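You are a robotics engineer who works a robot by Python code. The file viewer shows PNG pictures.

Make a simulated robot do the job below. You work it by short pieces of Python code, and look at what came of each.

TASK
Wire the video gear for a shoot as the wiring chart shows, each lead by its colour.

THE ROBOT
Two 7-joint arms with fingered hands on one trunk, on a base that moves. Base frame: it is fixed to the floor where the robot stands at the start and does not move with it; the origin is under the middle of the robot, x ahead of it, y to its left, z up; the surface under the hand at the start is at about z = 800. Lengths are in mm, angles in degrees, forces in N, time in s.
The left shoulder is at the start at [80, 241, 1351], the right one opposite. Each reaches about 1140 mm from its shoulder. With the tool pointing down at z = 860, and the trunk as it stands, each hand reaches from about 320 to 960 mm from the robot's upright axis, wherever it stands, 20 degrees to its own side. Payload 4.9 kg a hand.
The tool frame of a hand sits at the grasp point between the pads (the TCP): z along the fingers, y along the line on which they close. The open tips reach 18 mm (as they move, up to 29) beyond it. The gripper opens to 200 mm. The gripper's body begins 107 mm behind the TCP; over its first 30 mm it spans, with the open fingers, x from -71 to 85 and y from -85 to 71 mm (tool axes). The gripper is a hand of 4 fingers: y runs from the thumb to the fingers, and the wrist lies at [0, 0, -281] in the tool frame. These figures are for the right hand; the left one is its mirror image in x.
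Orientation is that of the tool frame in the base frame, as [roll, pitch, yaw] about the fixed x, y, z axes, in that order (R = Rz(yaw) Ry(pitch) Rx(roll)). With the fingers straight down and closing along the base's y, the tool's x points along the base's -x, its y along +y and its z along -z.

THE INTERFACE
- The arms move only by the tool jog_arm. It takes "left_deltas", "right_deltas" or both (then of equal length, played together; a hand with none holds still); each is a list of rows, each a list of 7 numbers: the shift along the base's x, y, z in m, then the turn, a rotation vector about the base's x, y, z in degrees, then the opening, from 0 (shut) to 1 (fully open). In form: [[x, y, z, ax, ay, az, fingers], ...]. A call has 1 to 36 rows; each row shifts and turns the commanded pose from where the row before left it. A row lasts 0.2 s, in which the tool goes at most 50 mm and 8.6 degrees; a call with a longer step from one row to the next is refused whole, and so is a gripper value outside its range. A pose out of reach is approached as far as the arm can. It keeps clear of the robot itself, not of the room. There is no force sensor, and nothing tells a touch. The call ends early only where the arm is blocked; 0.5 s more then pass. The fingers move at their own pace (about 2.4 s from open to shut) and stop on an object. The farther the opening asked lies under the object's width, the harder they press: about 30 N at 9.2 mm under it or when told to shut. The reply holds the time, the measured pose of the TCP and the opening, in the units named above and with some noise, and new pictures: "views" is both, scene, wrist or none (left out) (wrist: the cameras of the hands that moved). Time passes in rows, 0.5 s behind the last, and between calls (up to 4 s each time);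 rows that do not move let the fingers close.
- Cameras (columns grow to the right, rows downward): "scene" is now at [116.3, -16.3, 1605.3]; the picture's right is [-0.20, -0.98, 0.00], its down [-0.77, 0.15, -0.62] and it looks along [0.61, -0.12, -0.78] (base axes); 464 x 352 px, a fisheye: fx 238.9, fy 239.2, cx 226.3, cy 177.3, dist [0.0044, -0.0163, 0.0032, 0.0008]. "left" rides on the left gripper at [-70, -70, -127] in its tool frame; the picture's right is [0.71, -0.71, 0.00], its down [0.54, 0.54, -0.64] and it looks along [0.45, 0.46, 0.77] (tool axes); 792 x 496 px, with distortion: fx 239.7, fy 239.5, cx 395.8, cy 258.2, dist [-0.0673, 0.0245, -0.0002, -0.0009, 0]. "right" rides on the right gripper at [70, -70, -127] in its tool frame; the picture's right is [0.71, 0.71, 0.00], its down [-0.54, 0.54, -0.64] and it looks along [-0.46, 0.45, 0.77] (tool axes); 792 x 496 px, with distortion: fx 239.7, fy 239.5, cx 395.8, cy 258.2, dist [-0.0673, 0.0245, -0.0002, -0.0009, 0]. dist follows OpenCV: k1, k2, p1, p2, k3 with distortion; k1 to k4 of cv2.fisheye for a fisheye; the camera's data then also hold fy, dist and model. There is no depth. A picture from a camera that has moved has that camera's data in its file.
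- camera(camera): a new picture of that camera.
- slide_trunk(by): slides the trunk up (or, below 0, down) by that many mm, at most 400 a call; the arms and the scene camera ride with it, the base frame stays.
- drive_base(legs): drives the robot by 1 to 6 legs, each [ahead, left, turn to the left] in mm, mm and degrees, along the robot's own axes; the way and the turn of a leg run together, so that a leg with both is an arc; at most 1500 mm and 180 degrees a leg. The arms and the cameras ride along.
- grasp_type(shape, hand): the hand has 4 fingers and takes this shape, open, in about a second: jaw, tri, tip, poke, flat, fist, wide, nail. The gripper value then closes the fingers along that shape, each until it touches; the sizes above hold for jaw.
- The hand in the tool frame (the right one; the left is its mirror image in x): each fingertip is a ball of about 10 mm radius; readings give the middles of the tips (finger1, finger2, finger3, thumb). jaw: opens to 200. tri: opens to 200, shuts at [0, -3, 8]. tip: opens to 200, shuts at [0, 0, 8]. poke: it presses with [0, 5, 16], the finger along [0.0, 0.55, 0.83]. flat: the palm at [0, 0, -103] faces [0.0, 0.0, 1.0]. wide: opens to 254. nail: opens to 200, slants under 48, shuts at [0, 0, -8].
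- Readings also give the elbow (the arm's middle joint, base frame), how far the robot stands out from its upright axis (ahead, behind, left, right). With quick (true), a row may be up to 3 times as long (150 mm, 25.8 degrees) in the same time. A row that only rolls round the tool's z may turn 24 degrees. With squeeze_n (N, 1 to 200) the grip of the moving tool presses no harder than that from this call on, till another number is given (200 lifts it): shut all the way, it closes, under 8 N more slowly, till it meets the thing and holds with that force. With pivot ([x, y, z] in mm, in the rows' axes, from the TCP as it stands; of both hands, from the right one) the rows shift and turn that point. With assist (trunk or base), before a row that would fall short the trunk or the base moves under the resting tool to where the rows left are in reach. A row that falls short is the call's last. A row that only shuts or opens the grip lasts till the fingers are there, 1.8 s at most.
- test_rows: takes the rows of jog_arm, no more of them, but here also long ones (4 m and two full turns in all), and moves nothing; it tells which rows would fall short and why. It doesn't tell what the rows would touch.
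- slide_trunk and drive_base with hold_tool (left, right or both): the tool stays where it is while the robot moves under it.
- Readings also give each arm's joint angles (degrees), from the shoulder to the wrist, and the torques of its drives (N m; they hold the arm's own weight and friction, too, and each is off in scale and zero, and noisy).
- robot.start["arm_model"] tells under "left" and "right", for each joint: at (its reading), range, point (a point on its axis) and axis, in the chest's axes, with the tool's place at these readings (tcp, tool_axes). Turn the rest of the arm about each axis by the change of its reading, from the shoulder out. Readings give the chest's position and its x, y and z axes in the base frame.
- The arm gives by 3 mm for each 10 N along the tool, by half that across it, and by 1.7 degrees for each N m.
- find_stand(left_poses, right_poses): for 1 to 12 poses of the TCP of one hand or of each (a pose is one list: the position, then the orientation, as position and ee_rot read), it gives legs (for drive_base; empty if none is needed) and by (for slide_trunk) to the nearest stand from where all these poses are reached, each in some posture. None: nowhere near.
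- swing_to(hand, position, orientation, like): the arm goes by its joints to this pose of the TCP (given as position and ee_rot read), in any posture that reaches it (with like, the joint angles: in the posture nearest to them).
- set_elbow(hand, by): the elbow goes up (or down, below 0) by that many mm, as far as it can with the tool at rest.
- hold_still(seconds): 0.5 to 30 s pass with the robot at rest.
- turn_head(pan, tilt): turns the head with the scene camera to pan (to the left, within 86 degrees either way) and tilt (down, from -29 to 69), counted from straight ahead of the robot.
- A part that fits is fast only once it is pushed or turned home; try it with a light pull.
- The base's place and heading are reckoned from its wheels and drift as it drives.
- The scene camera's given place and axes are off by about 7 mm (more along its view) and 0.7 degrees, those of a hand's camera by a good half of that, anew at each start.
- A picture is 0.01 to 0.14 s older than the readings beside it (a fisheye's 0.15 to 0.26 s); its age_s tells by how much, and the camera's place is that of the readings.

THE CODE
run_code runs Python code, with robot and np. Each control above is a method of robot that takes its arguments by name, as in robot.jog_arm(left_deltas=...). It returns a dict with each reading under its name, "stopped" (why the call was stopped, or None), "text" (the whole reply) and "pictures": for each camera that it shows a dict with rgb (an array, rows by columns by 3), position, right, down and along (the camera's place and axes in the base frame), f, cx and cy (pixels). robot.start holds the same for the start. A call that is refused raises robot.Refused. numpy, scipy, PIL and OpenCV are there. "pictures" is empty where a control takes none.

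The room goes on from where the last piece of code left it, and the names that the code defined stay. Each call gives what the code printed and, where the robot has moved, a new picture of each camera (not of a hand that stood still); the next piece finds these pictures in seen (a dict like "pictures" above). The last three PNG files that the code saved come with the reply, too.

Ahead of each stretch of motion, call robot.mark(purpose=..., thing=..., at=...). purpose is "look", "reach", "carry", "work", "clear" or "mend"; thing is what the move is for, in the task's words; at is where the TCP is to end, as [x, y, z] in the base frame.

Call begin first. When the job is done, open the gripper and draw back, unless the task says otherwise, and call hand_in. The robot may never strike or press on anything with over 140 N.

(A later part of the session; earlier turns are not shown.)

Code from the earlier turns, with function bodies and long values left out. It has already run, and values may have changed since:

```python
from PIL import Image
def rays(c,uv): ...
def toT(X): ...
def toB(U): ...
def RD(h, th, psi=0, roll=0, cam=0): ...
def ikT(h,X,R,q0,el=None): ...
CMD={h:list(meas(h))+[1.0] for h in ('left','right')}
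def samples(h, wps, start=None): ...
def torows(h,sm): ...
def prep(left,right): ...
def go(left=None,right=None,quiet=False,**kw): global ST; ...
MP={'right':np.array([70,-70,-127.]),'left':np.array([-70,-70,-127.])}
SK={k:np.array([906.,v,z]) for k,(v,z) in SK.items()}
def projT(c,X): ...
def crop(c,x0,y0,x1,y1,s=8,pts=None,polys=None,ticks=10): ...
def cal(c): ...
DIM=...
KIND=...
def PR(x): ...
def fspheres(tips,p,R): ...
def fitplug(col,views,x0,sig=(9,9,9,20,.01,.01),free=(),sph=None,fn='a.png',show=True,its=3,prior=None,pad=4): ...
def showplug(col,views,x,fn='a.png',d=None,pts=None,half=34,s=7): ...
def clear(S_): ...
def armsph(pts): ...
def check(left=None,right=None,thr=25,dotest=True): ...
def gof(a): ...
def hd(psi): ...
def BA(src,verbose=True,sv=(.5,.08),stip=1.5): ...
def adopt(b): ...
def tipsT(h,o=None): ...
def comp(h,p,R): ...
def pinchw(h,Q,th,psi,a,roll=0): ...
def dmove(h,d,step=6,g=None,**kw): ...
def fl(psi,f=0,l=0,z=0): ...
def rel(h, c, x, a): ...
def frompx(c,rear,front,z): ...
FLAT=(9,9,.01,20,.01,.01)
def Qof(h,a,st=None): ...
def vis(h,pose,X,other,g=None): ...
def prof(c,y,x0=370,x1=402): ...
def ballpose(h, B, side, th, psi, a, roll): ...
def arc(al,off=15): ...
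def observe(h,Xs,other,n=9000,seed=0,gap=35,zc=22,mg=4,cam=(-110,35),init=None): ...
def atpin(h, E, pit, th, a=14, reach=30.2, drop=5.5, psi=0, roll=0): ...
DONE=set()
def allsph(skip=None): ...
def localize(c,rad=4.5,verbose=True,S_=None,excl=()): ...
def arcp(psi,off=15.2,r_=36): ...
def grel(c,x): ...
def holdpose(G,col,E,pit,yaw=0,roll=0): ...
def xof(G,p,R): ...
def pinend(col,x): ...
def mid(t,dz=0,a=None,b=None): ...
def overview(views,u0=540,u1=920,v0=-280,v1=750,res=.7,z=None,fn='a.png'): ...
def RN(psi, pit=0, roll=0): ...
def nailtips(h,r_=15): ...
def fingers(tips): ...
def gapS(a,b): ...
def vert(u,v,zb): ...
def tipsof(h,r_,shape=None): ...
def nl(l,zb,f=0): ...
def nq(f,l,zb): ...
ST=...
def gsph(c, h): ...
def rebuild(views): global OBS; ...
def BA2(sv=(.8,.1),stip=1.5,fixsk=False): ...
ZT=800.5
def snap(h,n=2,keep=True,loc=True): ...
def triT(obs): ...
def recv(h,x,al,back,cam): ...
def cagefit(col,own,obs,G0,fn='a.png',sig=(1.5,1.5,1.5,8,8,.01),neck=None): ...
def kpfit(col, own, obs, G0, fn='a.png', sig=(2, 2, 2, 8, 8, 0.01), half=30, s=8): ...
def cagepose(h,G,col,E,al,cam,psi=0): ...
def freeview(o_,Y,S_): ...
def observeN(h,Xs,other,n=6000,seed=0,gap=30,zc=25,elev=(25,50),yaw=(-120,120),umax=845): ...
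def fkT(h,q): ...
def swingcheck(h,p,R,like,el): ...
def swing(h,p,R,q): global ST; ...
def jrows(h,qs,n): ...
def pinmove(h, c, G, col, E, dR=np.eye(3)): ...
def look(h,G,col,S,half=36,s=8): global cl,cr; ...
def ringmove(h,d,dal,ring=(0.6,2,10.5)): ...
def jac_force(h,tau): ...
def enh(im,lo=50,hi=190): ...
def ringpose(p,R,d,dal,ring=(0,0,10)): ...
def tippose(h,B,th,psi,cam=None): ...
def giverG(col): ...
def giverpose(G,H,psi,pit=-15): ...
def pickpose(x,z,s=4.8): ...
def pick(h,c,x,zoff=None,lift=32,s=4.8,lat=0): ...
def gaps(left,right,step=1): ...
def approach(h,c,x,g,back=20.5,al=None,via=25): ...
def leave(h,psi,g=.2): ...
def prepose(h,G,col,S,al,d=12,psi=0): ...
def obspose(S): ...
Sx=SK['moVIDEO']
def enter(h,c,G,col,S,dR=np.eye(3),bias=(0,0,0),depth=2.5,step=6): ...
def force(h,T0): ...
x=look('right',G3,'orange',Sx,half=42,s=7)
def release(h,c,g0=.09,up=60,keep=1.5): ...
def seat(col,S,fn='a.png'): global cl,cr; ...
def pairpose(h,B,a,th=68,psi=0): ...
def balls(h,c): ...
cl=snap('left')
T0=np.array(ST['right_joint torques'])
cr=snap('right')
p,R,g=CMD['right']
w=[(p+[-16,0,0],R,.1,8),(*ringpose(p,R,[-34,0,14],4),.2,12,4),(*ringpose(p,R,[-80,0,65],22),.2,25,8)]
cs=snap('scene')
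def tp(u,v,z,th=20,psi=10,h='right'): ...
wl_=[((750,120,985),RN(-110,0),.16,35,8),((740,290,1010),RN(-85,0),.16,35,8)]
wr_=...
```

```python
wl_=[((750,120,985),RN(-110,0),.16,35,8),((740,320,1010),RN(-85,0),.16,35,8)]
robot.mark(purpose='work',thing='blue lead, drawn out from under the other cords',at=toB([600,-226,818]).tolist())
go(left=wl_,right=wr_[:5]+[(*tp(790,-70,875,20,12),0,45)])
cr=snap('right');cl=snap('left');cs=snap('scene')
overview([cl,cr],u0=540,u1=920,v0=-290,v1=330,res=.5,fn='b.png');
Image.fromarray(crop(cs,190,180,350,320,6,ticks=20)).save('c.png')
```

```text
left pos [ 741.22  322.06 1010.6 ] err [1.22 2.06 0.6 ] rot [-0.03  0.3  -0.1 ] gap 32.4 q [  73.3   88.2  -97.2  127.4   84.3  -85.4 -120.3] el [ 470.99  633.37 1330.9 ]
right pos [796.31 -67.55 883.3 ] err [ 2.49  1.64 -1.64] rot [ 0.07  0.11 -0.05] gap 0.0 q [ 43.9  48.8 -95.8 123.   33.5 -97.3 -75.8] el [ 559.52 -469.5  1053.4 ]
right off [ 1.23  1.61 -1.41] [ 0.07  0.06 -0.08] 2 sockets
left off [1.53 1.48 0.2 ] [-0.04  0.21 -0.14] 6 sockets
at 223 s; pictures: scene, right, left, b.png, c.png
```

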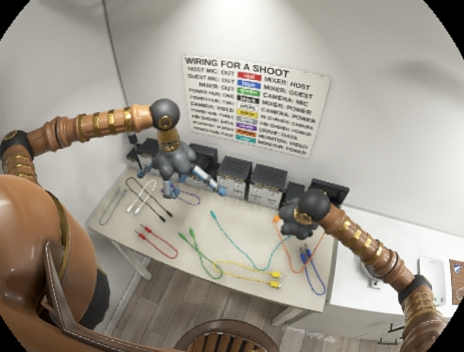

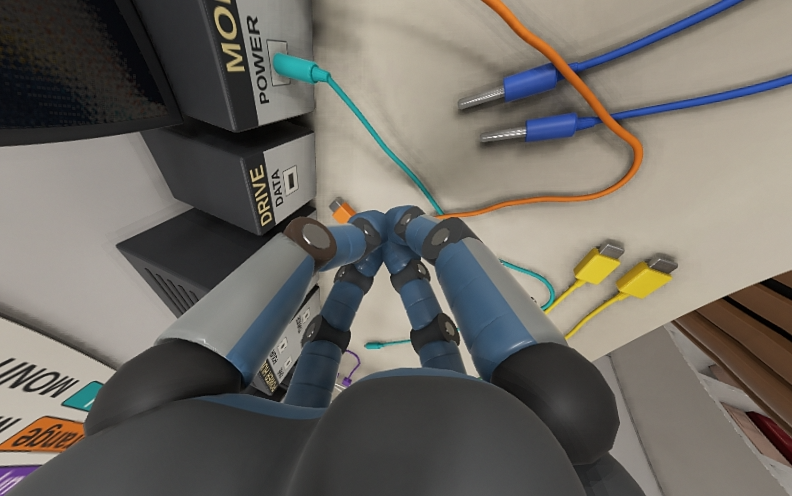

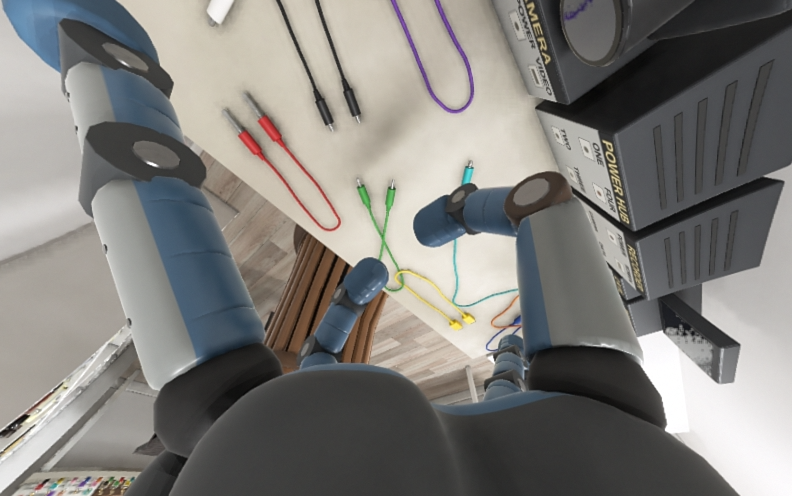

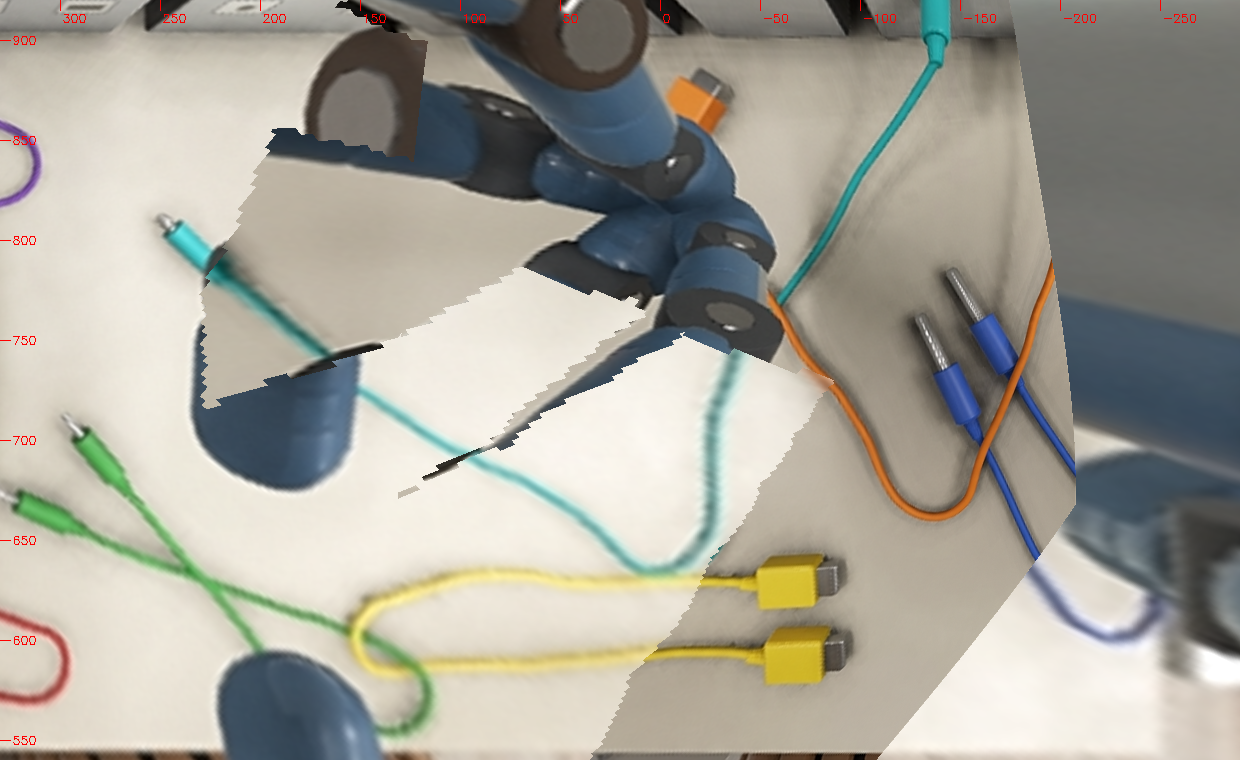

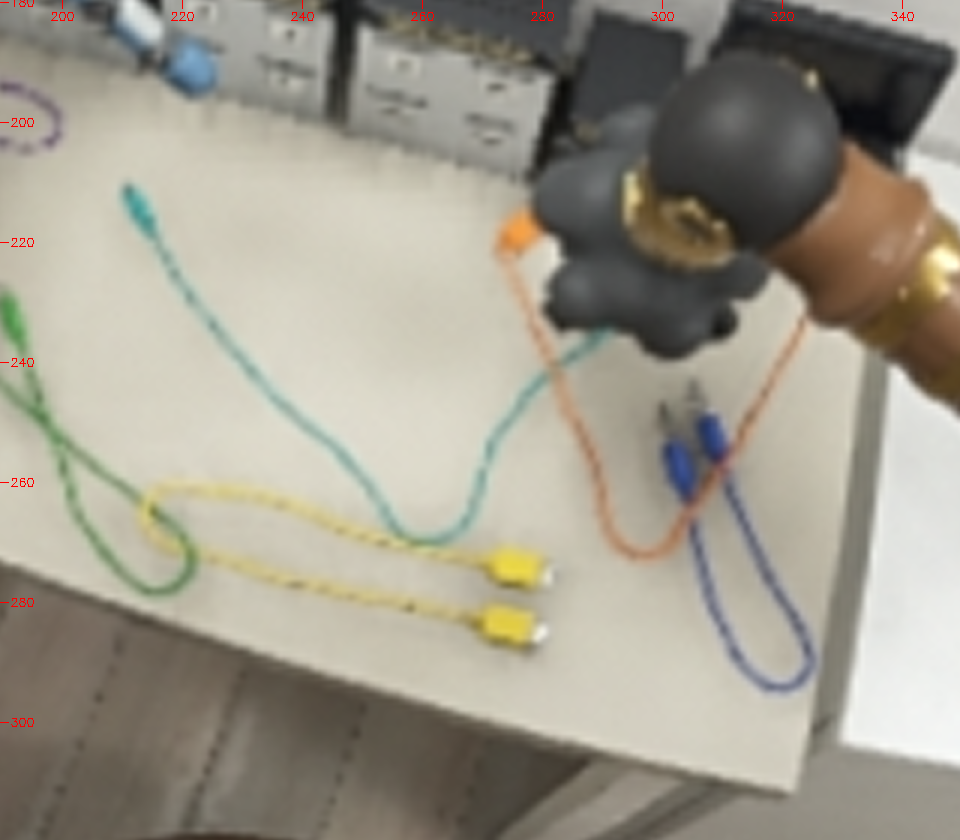

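```python
w=[(*tp(820,-52,838,20,15),0,25),(*tp(820,-52,809.5,20,15),0,10),(*tp(778,-2,809.5,20,20),0,17),(*tp(755,82,809.5,20,20),0,20),(*tp(757,76,850,22,20),0,22),(*tp(760,-20,905,30,15),.3,35)]
robot.mark(purpose='work',thing='orange plug, drawn out from the panel',at=toB([755,82,818]).tolist())
go(right=w)
cr=snap('right');cl=snap('left');cs=snap('scene')
overview([cl,cr],u0=620,u1=920,v0=-230,v1=300,res=.45,fn='b.png');
```

```text
right pos [764.5  -17.13 914.9 ] err [ 2.45  2.32 -0.56] rot [0.04 0.09 0.13] gap 59.7 q [  41.    48.  -100.2  130.5   22.4  -97.8  -71. ] el [ 569.05 -450.17 1045.1 ]
right off [ 1.74  0.68 -0.93] [0.09 0.12 0.13] 5 sockets
left off [1.56 0.48 0.97] [ 0.01  0.19 -0.12] 6 sockets
at 228 s; pictures: scene, right, b.png
```

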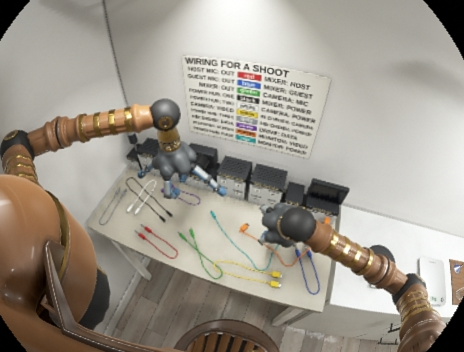

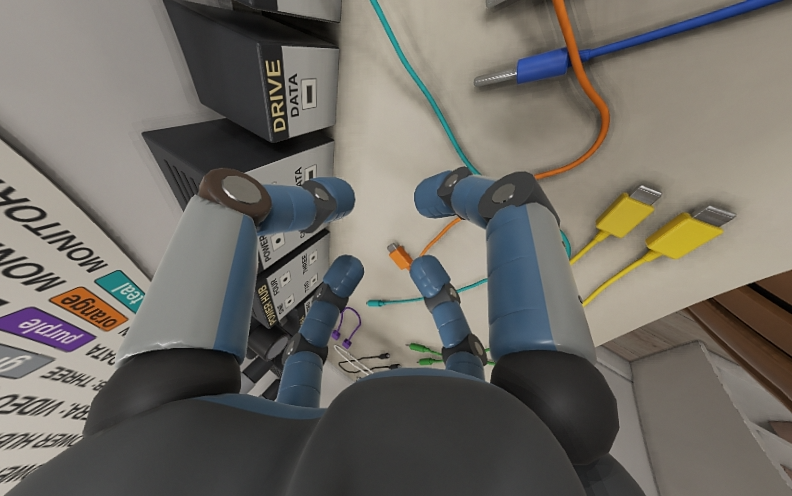

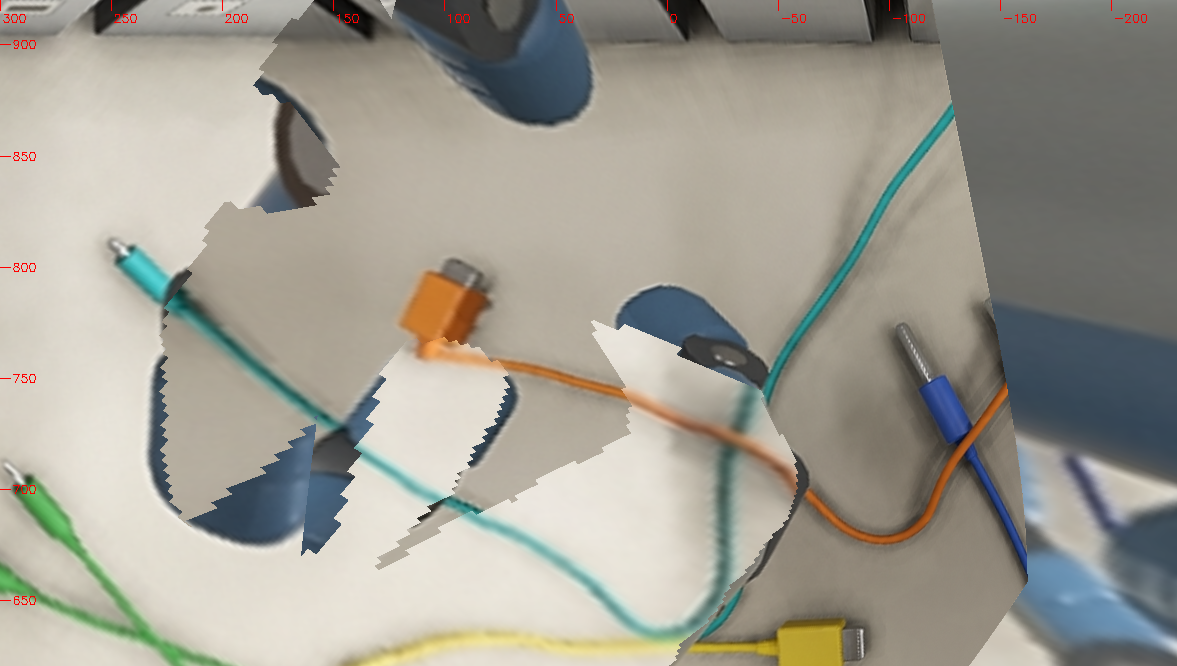

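```python
xA=fitplug('orange',[cr],np.array([783,98,ZT+5.25,-25,0,0]),sig=FLAT,fn='a.png');print(xA)
def sidepinch(h,x,a,th,z,s=13.85,psi=None):
    return pairpose(h,np.r_[x[:2]+hd(x[3])[:2]*(13.85-s),z],a,th,x[3] if psi is None else psi)
xT=np.array([792,86,0,70,0,0])
w=[(*sidepinch('right',xA,24.5,22,850),30,8),(*sidepinch('right',xA,24.5,22,825),14),(*sidepinch('right',xA,24.5,22,809),6)]
w2=[(*sidepinch('right',xA,19,22,809),6),(*sidepinch('right',xT,19,22,812),6,8)]
wl_=[((735,380,1020),RN(-40),.16,12,8)]
check(left=wl_,right=w+w2)
```

```text
[779.45  99.18 805.75 -27.29  -0.     0.  ]
{'hands': (122.6, 10.0), ('right', 'table'): (-2.6, 10.0, 0.0), ('right', 'rec'): (8.3, 24.0, 80.0)}
left qmin [  74.   88.  -97.  125.   84.  -87. -114.    0.] qmax [ 79.  88. -96. 127.  85. -85. -84.   0.] end [ 79.  88. -96. 125.  85. -87. -84.   0.]
right qmin [   6.   46.  -97.   97.   22. -110. -134.    0.] qmax [ 35.  47. -79. 126.  47. -78. -30.   0.] end [  27.   46.  -89.  103.   47.  -78. -134.    0.]
25 rows: every row is in reach
left
at 228 s; pictures: scene, a.png
```

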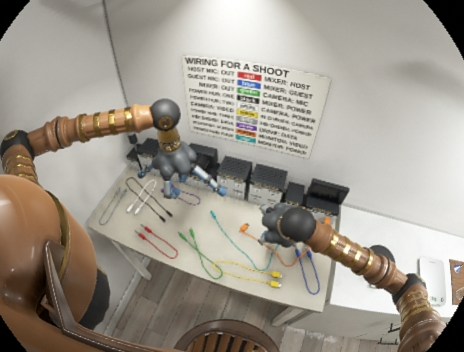

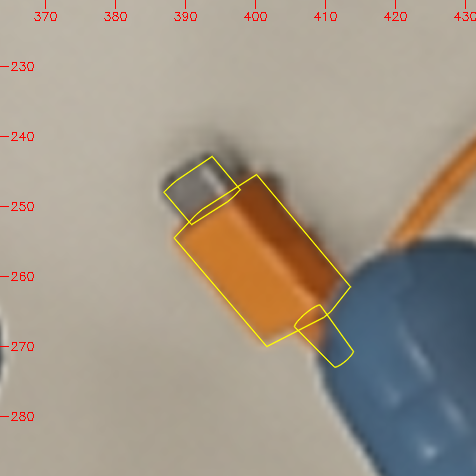

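```python
xT=np.array([786,84,0,70,0,0]);xo=xA-np.r_[1.5,.7,0,0,0,0]
w=[(*sidepinch('right',xo,24.5,22,850,10),30,8),(*sidepinch('right',xo,24.5,22,825,10),14),(*sidepinch('right',xo,24.5,22,808.5,10),6)]
pc=sidepinch('right',xo,19.5,22,808.5,10);pt=sidepinch('right',xT,19.5,22,811,10)
w2=[(pc[0],pc[1],0,3),(None,None,0),(None,None,0)]
w3=[(pc[0]+[0,0,3],None,0),(pt[0],pt[1],0,6,8.3),(pt[0]+[0,0,-1],None,.26,6),(pt[0]+[-3,-8,30],None,.3,16),((770,-20,925),RD('right',45,40,0,90),.4,35,8)]
check(right=w+w2+w3,dotest=False)
robot.mark(purpose='work',thing='orange plug, turned on the table',at=toB(pt[0]).tolist())
go(right=w,quiet=True);go(right=w2,squeeze_n=6,quiet=True);print(ST['right_fingertips'])
go(right=w3)
cr=snap('right');cl=snap('left')
overview([cl,cr],u0=620,u1=920,v0=-230,v1=300,res=.45,fn='b.png');
```

```text
{'hands': (3.4, 6.0), ('right', 'table'): (-3.8, 28.0, 0.0), ('right', 'rec'): (12.0, 28.0, 80.0)}
right qmin [   7.   46. -112.   97.   21. -110. -133.    0.] qmax [ 61.  49. -79. 134.  47. -68. -30.   0.] end [  61.   49. -112.  134.   21.  -68.  -99.    0.]
[[25.4, -0.5, 7.8], [-0.5, 25.7, 6.7], [-17.8, 0.0, 8.2], [-0.3, -16.1, 8.0]]
right pos [771.6  -17.31 925.8 ] err [1.6  2.69 0.8 ] rot [-0.08 -0.21 -0.15] gap 78.8 q [  62.6   45.4 -111.2  134.5   19.8  -69.6 -101.7] el [ 470.58 -521.45 1027.2 ]
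right off [ 0.24  1.29 -0.12] [-0.02 -0.18 -0.15] 4 sockets
left off [1.14 0.85 1.14] [-0.05  0.17 -0.11] 6 sockets
at 236 s; pictures: scene, right, b.png
```

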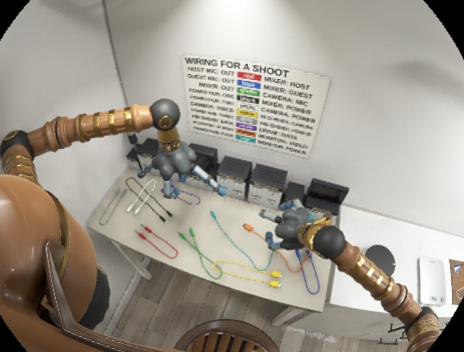

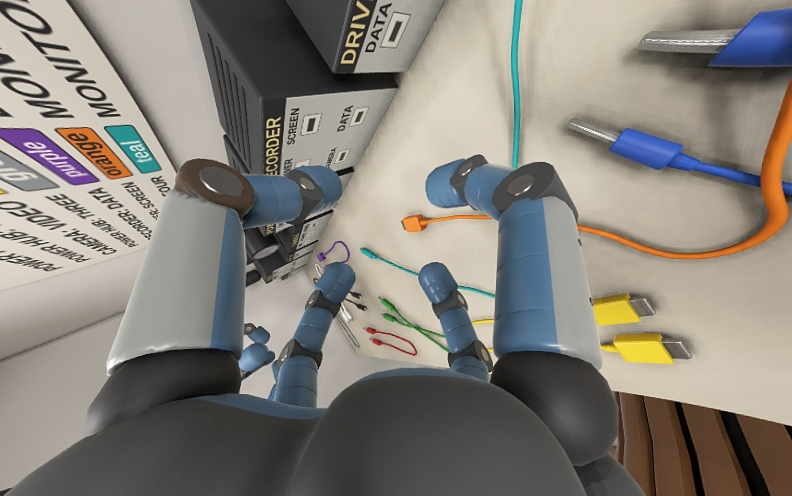

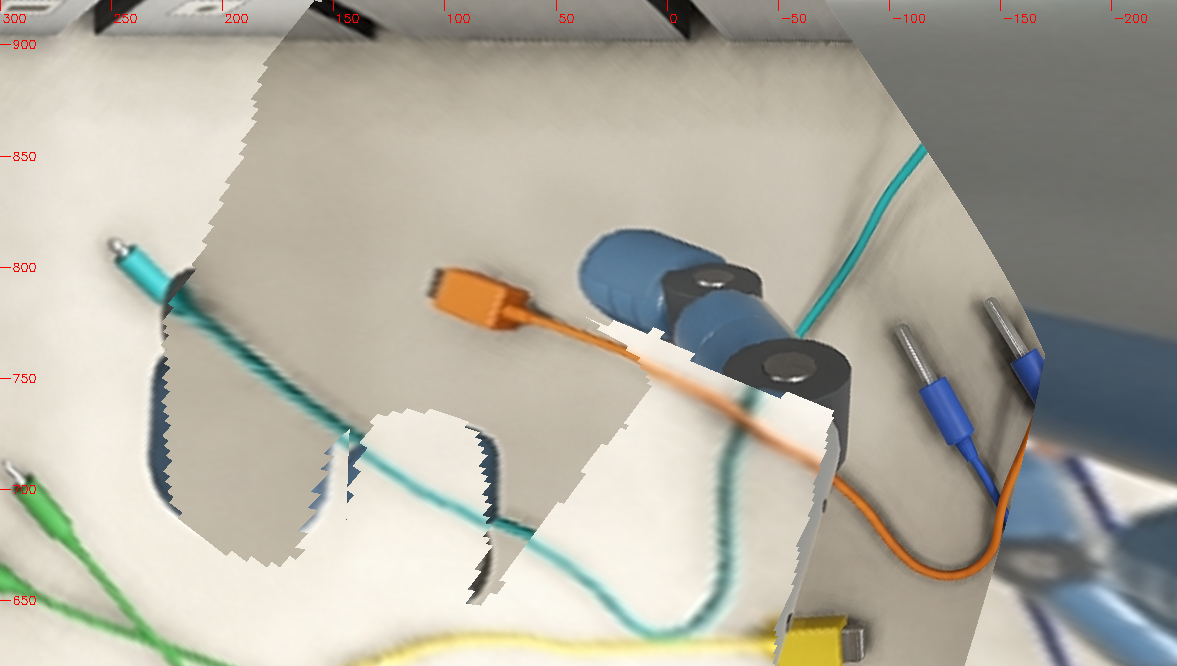

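```python
def hand(h,p,R,tips):
    m=MP[h];L=[[0,0,-150,47],[0,0,-195,38],[0,0,-230,34],[0,0,-281,48]]+[[a*50,b*50,-128,24] for a,b in((1,0),(0,1),(-1,0),(0,-1))]
    L+=[[m[0]*1.05,m[1]*1.05,-135,20],[m[0]*.75,m[1]*.75,-150,14],[m[0]*.9,m[1]*.9,-175,12]]
    L=np.array(L,float);return np.r_[fspheres(tips,p,R),np.c_[p+L[:,:3]@R.T,L[:,3]]]
def plugsph():
    return np.array([[*(SK[k]-[d,0,0]),9 if k in('moVIDEO','cVIDEO','rCAMERA','rSCREEN','rDATA','drive') else 6.5] for k in DONE for d in (7,20,30)])
def safe(left=None,right=None,hands=12,room=6,table=-5,plugs=6,skip=(),v=False):
    sm,n=prep(left,right);worst={};q={h:np.array(ST[h+'_joint angles']) for h in CMD};el={h:ST[h+'_elbow'][2] for h in CMD};ql={h:[] for h in CMD};P=plugsph()
    def up_(k,d,*a):
        if d<worst.get(k,(1e9,))[0]: worst[k]=(round(float(d),1),)+tuple(int(t) for t in a)
    for i in range(n):
        S_={}
        for h in CMD:
            p,R,g=sm[h][i] if h in sm else CMD[h]
            tp_=np.array(ST[h+'_fingertips']) if (g<.01 and CMD[h][2]<.01) else tipsof(h,10+100*g)
            if i==0 or (h in sm and (i%2==0 or i==n-1)): q[h],e,pts=ikT(h,p,R,q[h],el[h]);ql[h].append((np.r_[q[h],e],pts))
            S_[h]=np.r_[hand(h,p,R,tp_),armsph(ql[h][-1][1])]
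            if h in sm:
                for k,(d,j) in clear(S_[h]).items():
                    if k not in skip: up_((h[0],k),d,i,j)
                d,j,_=gapS(S_[h],P);up_((h[0],'plugs'),d,i,j)
        d,a,b=gapS(S_['left'],S_['right']);up_(('b','hands'),d,i,a,b)
    lim={'hands':hands,'table':table,'plugs':plugs};bad={k:w for k,w in worst.items() if w[0]<lim.get(k[1],room)}
    print({k[0]+':'+k[1]:w for k,w in worst.items() if w[0]<22},n,'rows')
    if v:
        for h in sm: a=np.array([t[0] for t in ql[h]]);print(h,a.min(0).round(),a.max(0).round())
    kw={}
    for h,x in sm.items():
        k=int(np.ceil(n/36));x=x[::-1][::k][::-1];kw[h+'_deltas']=torows(h,x)
    t=robot.test_rows(**kw)['text']
    if not t.startswith('every row'): bad['reach']=t[:300]
    if bad: raise RuntimeError(str(bad))
def sgo(left=None,right=None,kw={},**k):
    safe(left,right,**k);return go(left=left,right=right,**kw)
xA=fitplug('orange',[cr],np.array([786,83,ZT+5.25,73,0,0]),sig=FLAT,show=False);print(xA)
pk,Rk=pickpose(xA,845)
wr_=[((755,-170,965),RD('right',58,25,0,90),.4,30,6)]
wl_=[((750,220,980),RN(-10),.16,30,8.4),(pk+[0,15,55],RN(68),.16,30,8.4),(pk,Rk,.16,20)]
robot.mark(purpose='reach',thing='orange plug',at=toB(pickpose(xA,802)[0]).tolist())
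sgo(wl_,wr_)
cl=snap('left')
x=fitplug('orange',[cl],xA,sig=FLAT,fn='b.png');print(x)
```

```text
[784.94  81.76 805.75  71.32  -0.     0.  ]
{'l:hub': (3.1, 13, 36)} 22 rows
Traceback (most recent call last):
  File "code151", line 41, in <module>
    sgo(wl_,wr_)
    ~~~^^^^^^^^^
  File "code151", line 35, in sgo
    safe(left,right,**k);return go(left=left,right=right,**kw)
    ~~~~^^^^^^^^^^^^^^^^
  File "code151", line 33, in safe
    if bad: raise RuntimeError(str(bad))
            ^^^^^^^^^^^^^^^^^^^^^^^^^^^^
RuntimeError: {('l', 'hub'): (3.1, 13, 36)}
at 236 s; pictures: scene
```

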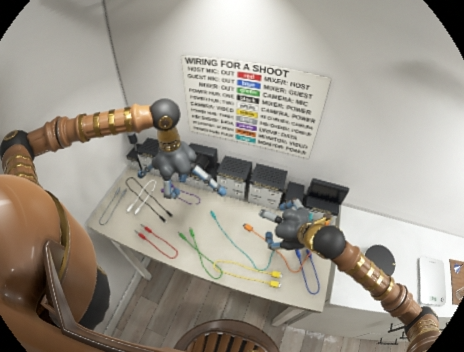

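```python
wl_=[((745,220,1000),RN(-10),.16,30,8.4),((765,130,960),RN(50),.16,30,8.4),(pk+[0,8,45],RN(70),.16,30,8.4),(pk,Rk,.16,23)]
sgo(wl_,wr_)
cl=snap('left')
x=fitplug('orange',[cl],xA,sig=FLAT,fn='b.png');print(x)
```

```text
{} 22 rows
left pos [786.3   91.72 845.5 ] err [-1.54  1.39  0.5 ] rot [ 0.32  0.31 -0.41] gap 32.4 q [  44.9   63.7 -101.   111.9   61.6  -90.6   50.8] el [ 609.85  466.38 1143.  ]
right pos [ 757.59 -170.32  964.7 ] err [ 2.59 -0.32 -0.3 ] rot [-0.14  0.11 -0.1 ] gap 78.8 q [  93.    53.3 -128.4  144.9    4.   -54.8  -92.6] el [ 303.85 -609.35 1063.  ]
left off [-0.97  1.51  0.6 ] [ 0.19  0.28 -0.35] 3 sockets
[784.99  82.23 805.75  68.73  -0.    -0.  ]
at 242 s; pictures: scene, right, left, b.png
```

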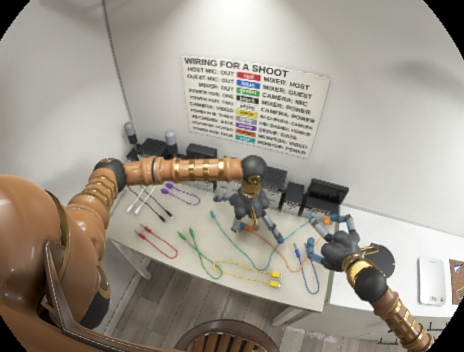

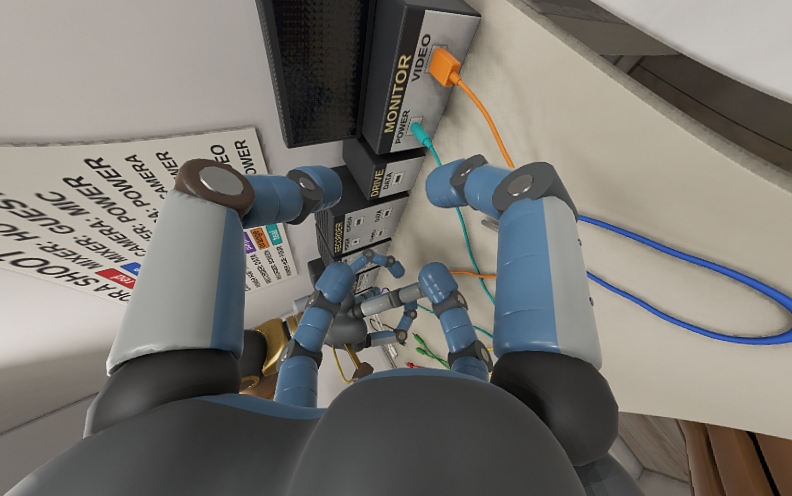

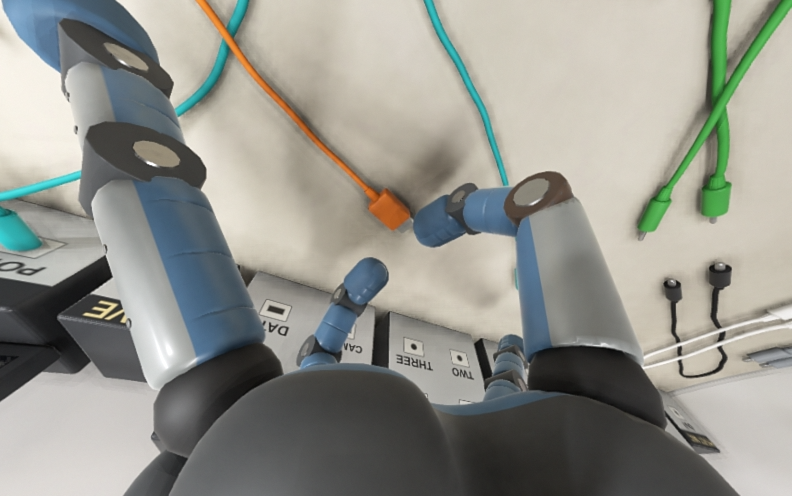

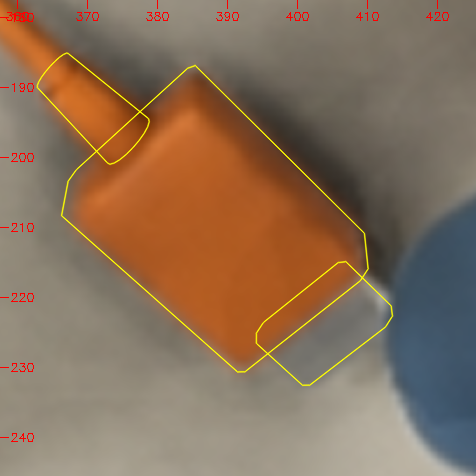

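```python
OTH={'left':'right','right':'left'};CAMS={'right':90,'left':-90};SG={'right':1,'left':-1}
def snaps():
    global cl,cr
    cl=snap('left');cr=snap('right');return {'left':cl,'right':cr}
def tohand(g,col,H,psi,Gg,gw,rw,delay=None,**k):
    # g: giving hand; gw, rw: waypoints on the way; the receiver waits as long as needed
    r_=OTH[g];pg,Rg=giverpose(Gg,H,psi);xh=np.r_[H,psi,-15,0];pr,Rr=recv(r_,xh,15,20.5,CAMS[r_])
    wg=gw+[(pg+[0,0,22],RN(psi,-11),0,32,8.4),(pg,Rg,0,12,8)]
    wr=rw+[(pr-100*Rr[:,2]+[0,0,-42],RD(r_,80,psi,0,CAMS[r_]),.4,30,6),(pr-70*Rr[:,2],Rr,.4,18,3.5)]
    d=max(0,len(samples(g,wg))-len(samples(r_,wr))+2) if delay is None else delay
    for t in range(5):
        w={g:wg,r_:[(None,None,None)]*(d+t)+wr}
        try: safe(**w,**k);break
        except RuntimeError as e:
            if t==4 or 'hands' not in str(e): raise
    robot.mark(purpose='carry',thing=col+' plug, to the other hand',at=toB(pg).tolist())
    go(**w,squeeze_n=8);C=snaps();x0=xof(Gg,*C[g]['tcp'])
    x=fitplug(col,[C[g],C[r_]],x0,sig=(2.5,2,2,5,5,4 if DIM[KIND[col]]['box'] else .01),sph=allsph(g)[:72],fn='a.png');print('plug',x,'in giver',grel(C[g],x)[0],ST[g+'_finger_gap'])
    return x
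pick('left',cl,x,zoff=2.2)
assert 13<ST['left_finger_gap']<19
Gg=(np.array([-10.5,0,-3.]),np.diag([1.,-1,-1]))
H,psi=np.array([790,90,1010.]),30;p=CMD['left'][0]
xh=tohand('left','orange',H,psi,Gg,[(p+[0,0,24],None,0,12),(p+[0,5,130],RN(62),0,30)],[((725,-90,955),RD('right',62,27,0,90),.4,25,5)])
```

```text
left pos [790.26  90.36 801.5 ] err [1.02 1.2  2.  ] rot [ 0.15  0.19 -0.38] gap 32.4 q [  44.8   61.5 -104.3  108.4   58.3  -86.7   47.2] el [ 601.17  459.67 1128.  ]
[[-145.9, 1.1, -12.2], [-0.8, 25.9, -8.0], [146.5, -0.5, -13.2], [0.5, -26.2, -7.8]]
shut 14.7 [[-145.9, 1.1, -12.2], [0.5, 18.8, -6.8], [146.5, -0.5, -13.2], [-0.4, -18.8, -7.7]]
left pos [789.99  89.26 834.6 ] err [0.74 0.1  3.1 ] rot [ 0.15  0.19 -0.38] gap 16.7 q [  45.    62.9 -101.9  111.    60.3  -89.3   48. ] el [ 606.46  465.63 1140.2 ]
[[-122.4, 0.9, 2.1], [-0.3, 18.3, -7.9], [120.6, -0.2, 3.7], [0.1, -18.3, -7.8]]
{'l:hub': (19.1, 12, 36), 'b:hands': (-7.6, 8, 0, 41)} 15 rows
{'l:hub': (19.1, 12, 36), 'b:hands': (8.7, 9, 0, 41)} 16 rows
{'l:hub': (19.1, 12, 36), 'b:hands': (9.5, 12, 0, 41)} 17 rows
{'l:hub': (19.1, 12, 36), 'b:hands': (5.4, 12, 0, 41)} 18 rows
{'l:hub': (19.1, 12, 36), 'b:hands': (5.4, 13, 0, 41)} 19 rows
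Traceback (most recent call last):
  File "code153", line 25, in <module>
    xh=tohand('left','orange',H,psi,Gg,[(p+[0,0,24],None,0,12),(p+[0,5,130],RN(62),0,30)],[((725,-90,955),RD('right',62,27,0,90),.4,25,5)])
  File "code153", line 14, in tohand
    try: safe(**w,**k);break
         ~~~~^^^^^^^^^
  File "code151", line 33, in safe
    if bad: raise RuntimeError(str(bad))
            ^^^^^^^^^^^^^^^^^^^^^^^^^^^^
RuntimeError: {('b', 'hands'): (5.4, 13, 0, 41)}
at 252 s; pictures: scene, left
```

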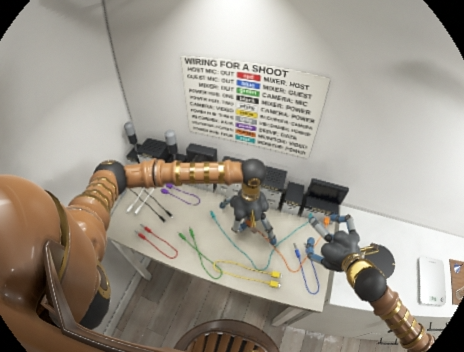

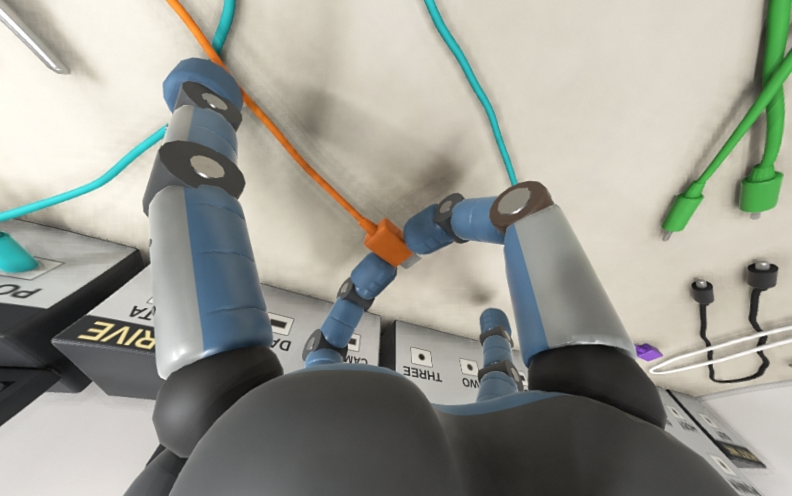

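```python
def tohand(g,col,H,psi,Gg,gw,rw,delay=None,**k):
    r_=OTH[g];pg,Rg=giverpose(Gg,H,psi);xh=np.r_[H,psi,-15,0];pr,Rr=recv(r_,xh,15,20.5,CAMS[r_])
    wg=gw+[(pg+[0,0,22],RN(psi,-11),0,32,8.4),(pg,Rg,0,12,8)]
    wr=rw+[(pr-108*Rr[:,2]+[0,0,-55],RD(r_,76,psi,0,CAMS[r_]),.4,30,6),(pr-70*Rr[:,2],Rr,.4,22,4.7)]
    d=max(0,len(samples(g,wg))-len(samples(r_,wr))+2) if delay is None else delay
    for t in range(5):
        w={g:wg,r_:[(None,None,None)]*(d+t)+wr}
        try: safe(**w,**k);break
        except RuntimeError as e:
            if t==4 or 'hands' not in str(e): raise
    robot.mark(purpose='carry',thing=col+' plug, to the other hand',at=toB(pg).tolist())
    go(**w,squeeze_n=8);C=snaps();x0=xof(Gg,*C[g]['tcp'])
    x=fitplug(col,[C[g],C[r_]],x0,sig=(2.5,2,2,5,5,4 if DIM[KIND[col]]['box'] else .01),sph=allsph(g)[:72],fn='a.png');print('plug',x,'in giver',grel(C[g],x)[0],ST[g+'_finger_gap'])
    return x
xh=tohand('left','orange',H,psi,Gg,[(p+[0,0,24],None,0,12),(p+[0,5,130],RN(62),0,30)],[((715,-90,945),RD('right',60,27,0,90),.4,25,5)],hands=10)
```

```text
{'l:hub': (19.1, 12, 36), 'b:hands': (-3.0, 7, 0, 38)} 15 rows
{'l:hub': (19.1, 12, 36), 'b:hands': (3.8, 8, 0, 41)} 16 rows
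{'l:hub': (19.1, 12, 36), 'b:hands': (16.4, 8, 0, 41)} 17 rows
left pos [ 797.54   99.03 1005.5 ] err [-0.57  4.34  1.12] rot [-0.   0.  -0.2] gap 16.2 q [ 43.9  72.6 -85.4 108.6  89.8 -98.4   5.2] el [ 636.08  482.54 1218.3 ]
right pos [ 717.45   50.39 1010.5 ] err [ 0.57  2.61 -1.22] rot [-0.07  0.12 -0.06] gap 78.9 q [  72.6   38.2 -143.6  133.2  -60.   -51.7  -58.1] el [ 389.04 -498.35  977.7 ]
left off [-0.51  4.2  -0.23] [-0.13  0.01 -0.19] 8 sockets
right off [ 0.01  2.   -1.07] [-0.04  0.04 -0.05] 6 sockets
plug [ 791.82   95.4  1010.4    31.86  -11.65   -3.4 ] in giver [-8.14  0.16 -4.28] 16.2
at 263 s; pictures: scene, right, left, a.png
```

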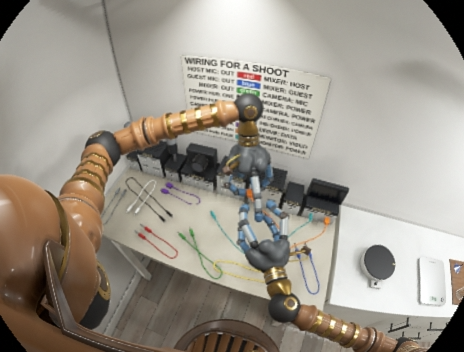

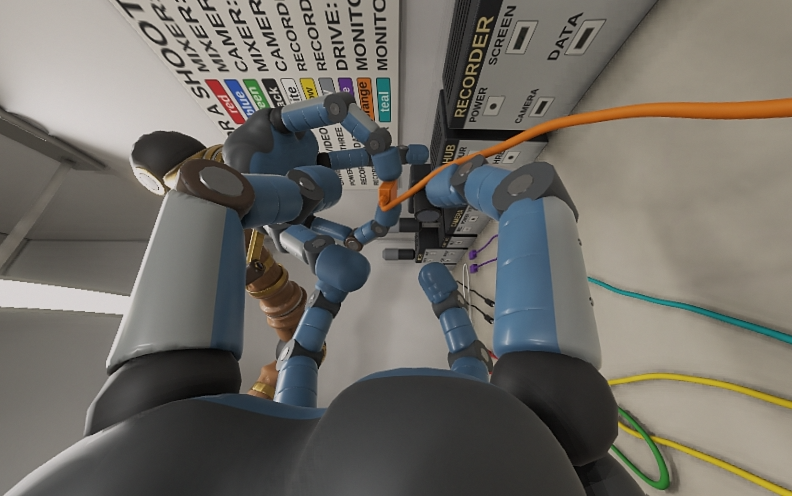

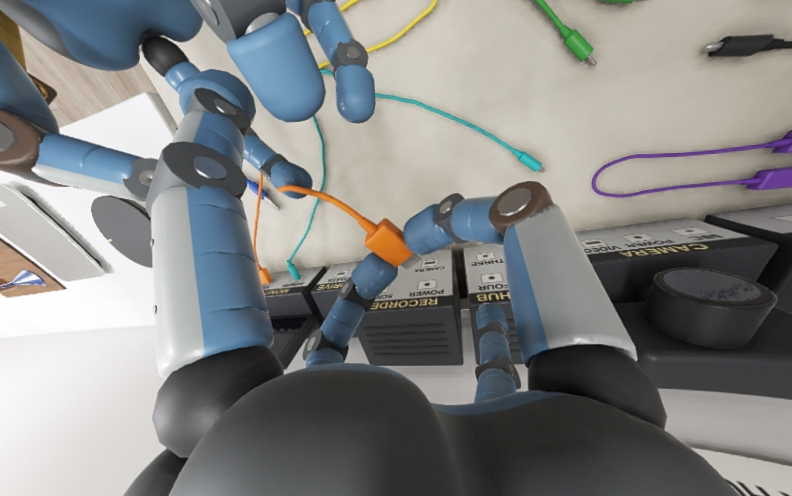

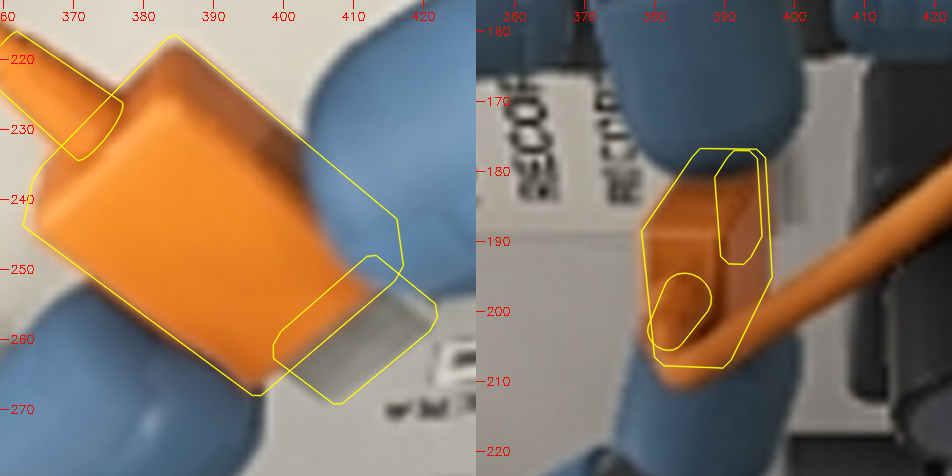

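```python
def curve3(c1,P1,c2,P2,rng=(90,330)):
    c1=cal(c1);c2=cal(c2);P2=np.array(P2,float);Q=np.concatenate([np.linspace(a,b,30) for a,b in zip(P2[:-1],P2[1:])]);o_=toT(c1['position']);out=[]
    for px in P1:
        d=toT(rays(c1,np.array([px],float)))[0];d=d/np.linalg.norm(d);X=o_+np.arange(*rng,.5)[:,None]*d;e=np.linalg.norm(projT(c2,X)[:,None]-Q[None],axis=2).min(1);e=np.nan_to_num(e,nan=999);i=e.argmin();out.append(np.r_[X[i],e[i]])
    return np.array(out)
Y=curve3(cr,[(384,208),(400,200),(420,187),(440,173),(460,161),(480,152)],cl,[(362,218),(340,204),(318,194),(298,189),(280,189)])
p,R=cr['tcp'];Z=(Y[:,:3]-p)@R;print(np.c_[(Z[:,0]-Z[:,1])/2**.5,(Z[:,0]+Z[:,1])/2**.5,Z[:,2],Y[:,3]].round(1))
Image.fromarray(crop(cl,230,140,400,260,7)).save('a.png')
```

```text
[[10.6 -1.3 32.3  0.1]
 [20.1 10.4 26.2  0. ]
 [14.4 27.5 61.6  0. ]
 [46.6 32.5  7.   0.3]
 [55.  41.7  2.4  0.1]
 [60.5 50.7  0.2  0.1]]
at 263 s; pictures: a.png
```

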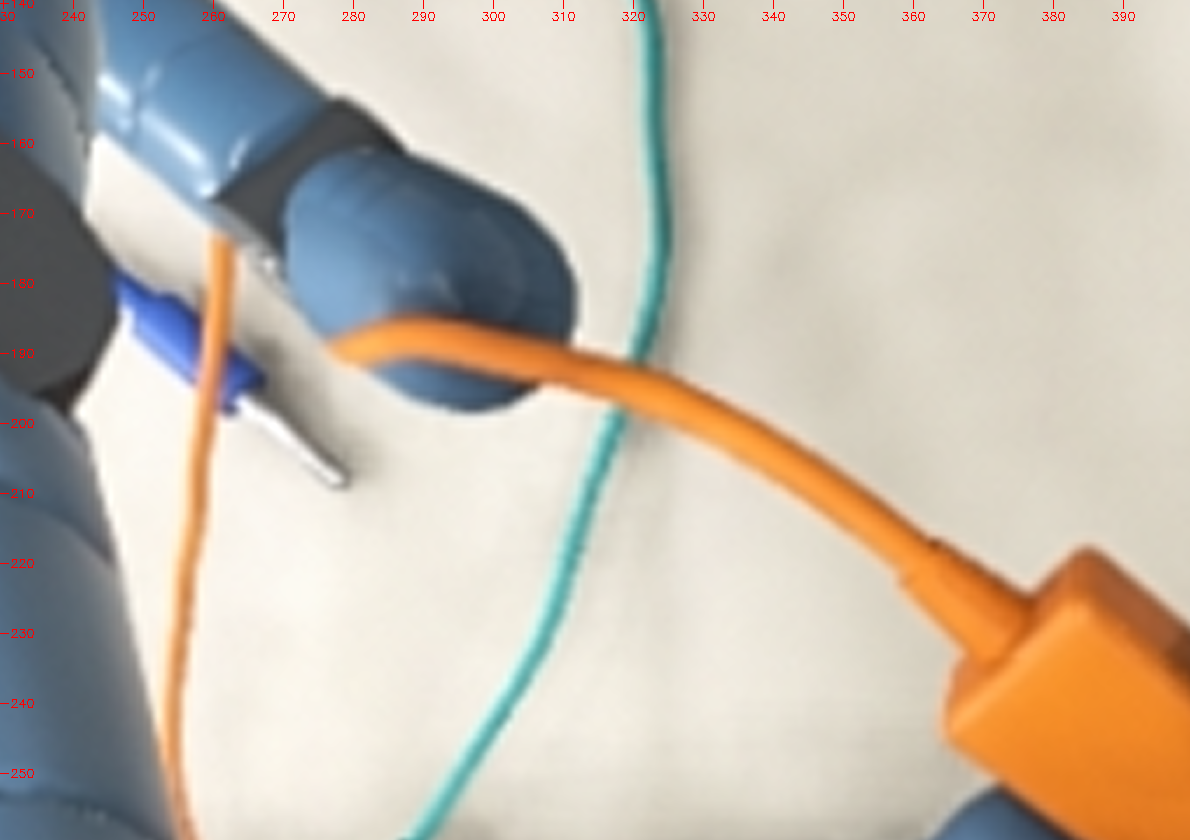

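```python
xh[5]=0;xh[4]=-13;Gg=grel(cl,xh)
def centre(r_,col,Gg,back=21):
    C=snaps();g=OTH[r_];x=xof(Gg,*C[g]['tcp']);p,R=C[r_]['tcp'];Y=x[:3]+PR(x)[:,0]*(13.85-back);d=Y-(p+8*R[:,2])
    print('ring error',R.T@d,ST[r_+'_fingertips']);showplug(col,[C[g],C[r_]],x,half=55,s=5);return d
w=approach('right',cr,xh,.17,back=21,via=30)
w=[(CMD['right'][0]+fl(psi,12,0,-11),None,.36,17),(w[0][0]+[0,0,-9],w[0][1],.3,15),w[1]]
robot.mark(purpose='reach',thing='orange plug, from the other hand',at=toB(w[-1][0]).tolist())
sgo(right=w,hands=0)
d=centre('right','orange',Gg)
```

```text
{'b:hands': (2.7, 7, 18, 0)} 8 rows
right pos [ 782.11   87.23 1014.7 ] err [3.01 1.73 1.62] rot [-0.11  0.18  0.15] gap 34.7 q [  65.4   33.2 -129.4  126.7  -51.   -44.3  -63.5] el [ 416.63 -455.26  962.6 ]
left off [-0.37  4.45 -0.34] [-0.14  0.05 -0.17] 7 sockets
right off [2.56 0.44 1.36] [0.05 0.13 0.03] 5 sockets
ring error [-0.19  3.76 -1.08] [[26.6, 0.2, 7.6], [-0.1, 26.8, 8.3], [-26.3, 0.1, 8.2], [0.3, -26.2, 8.2]]
at 267 s; pictures: scene, right, a.png
```

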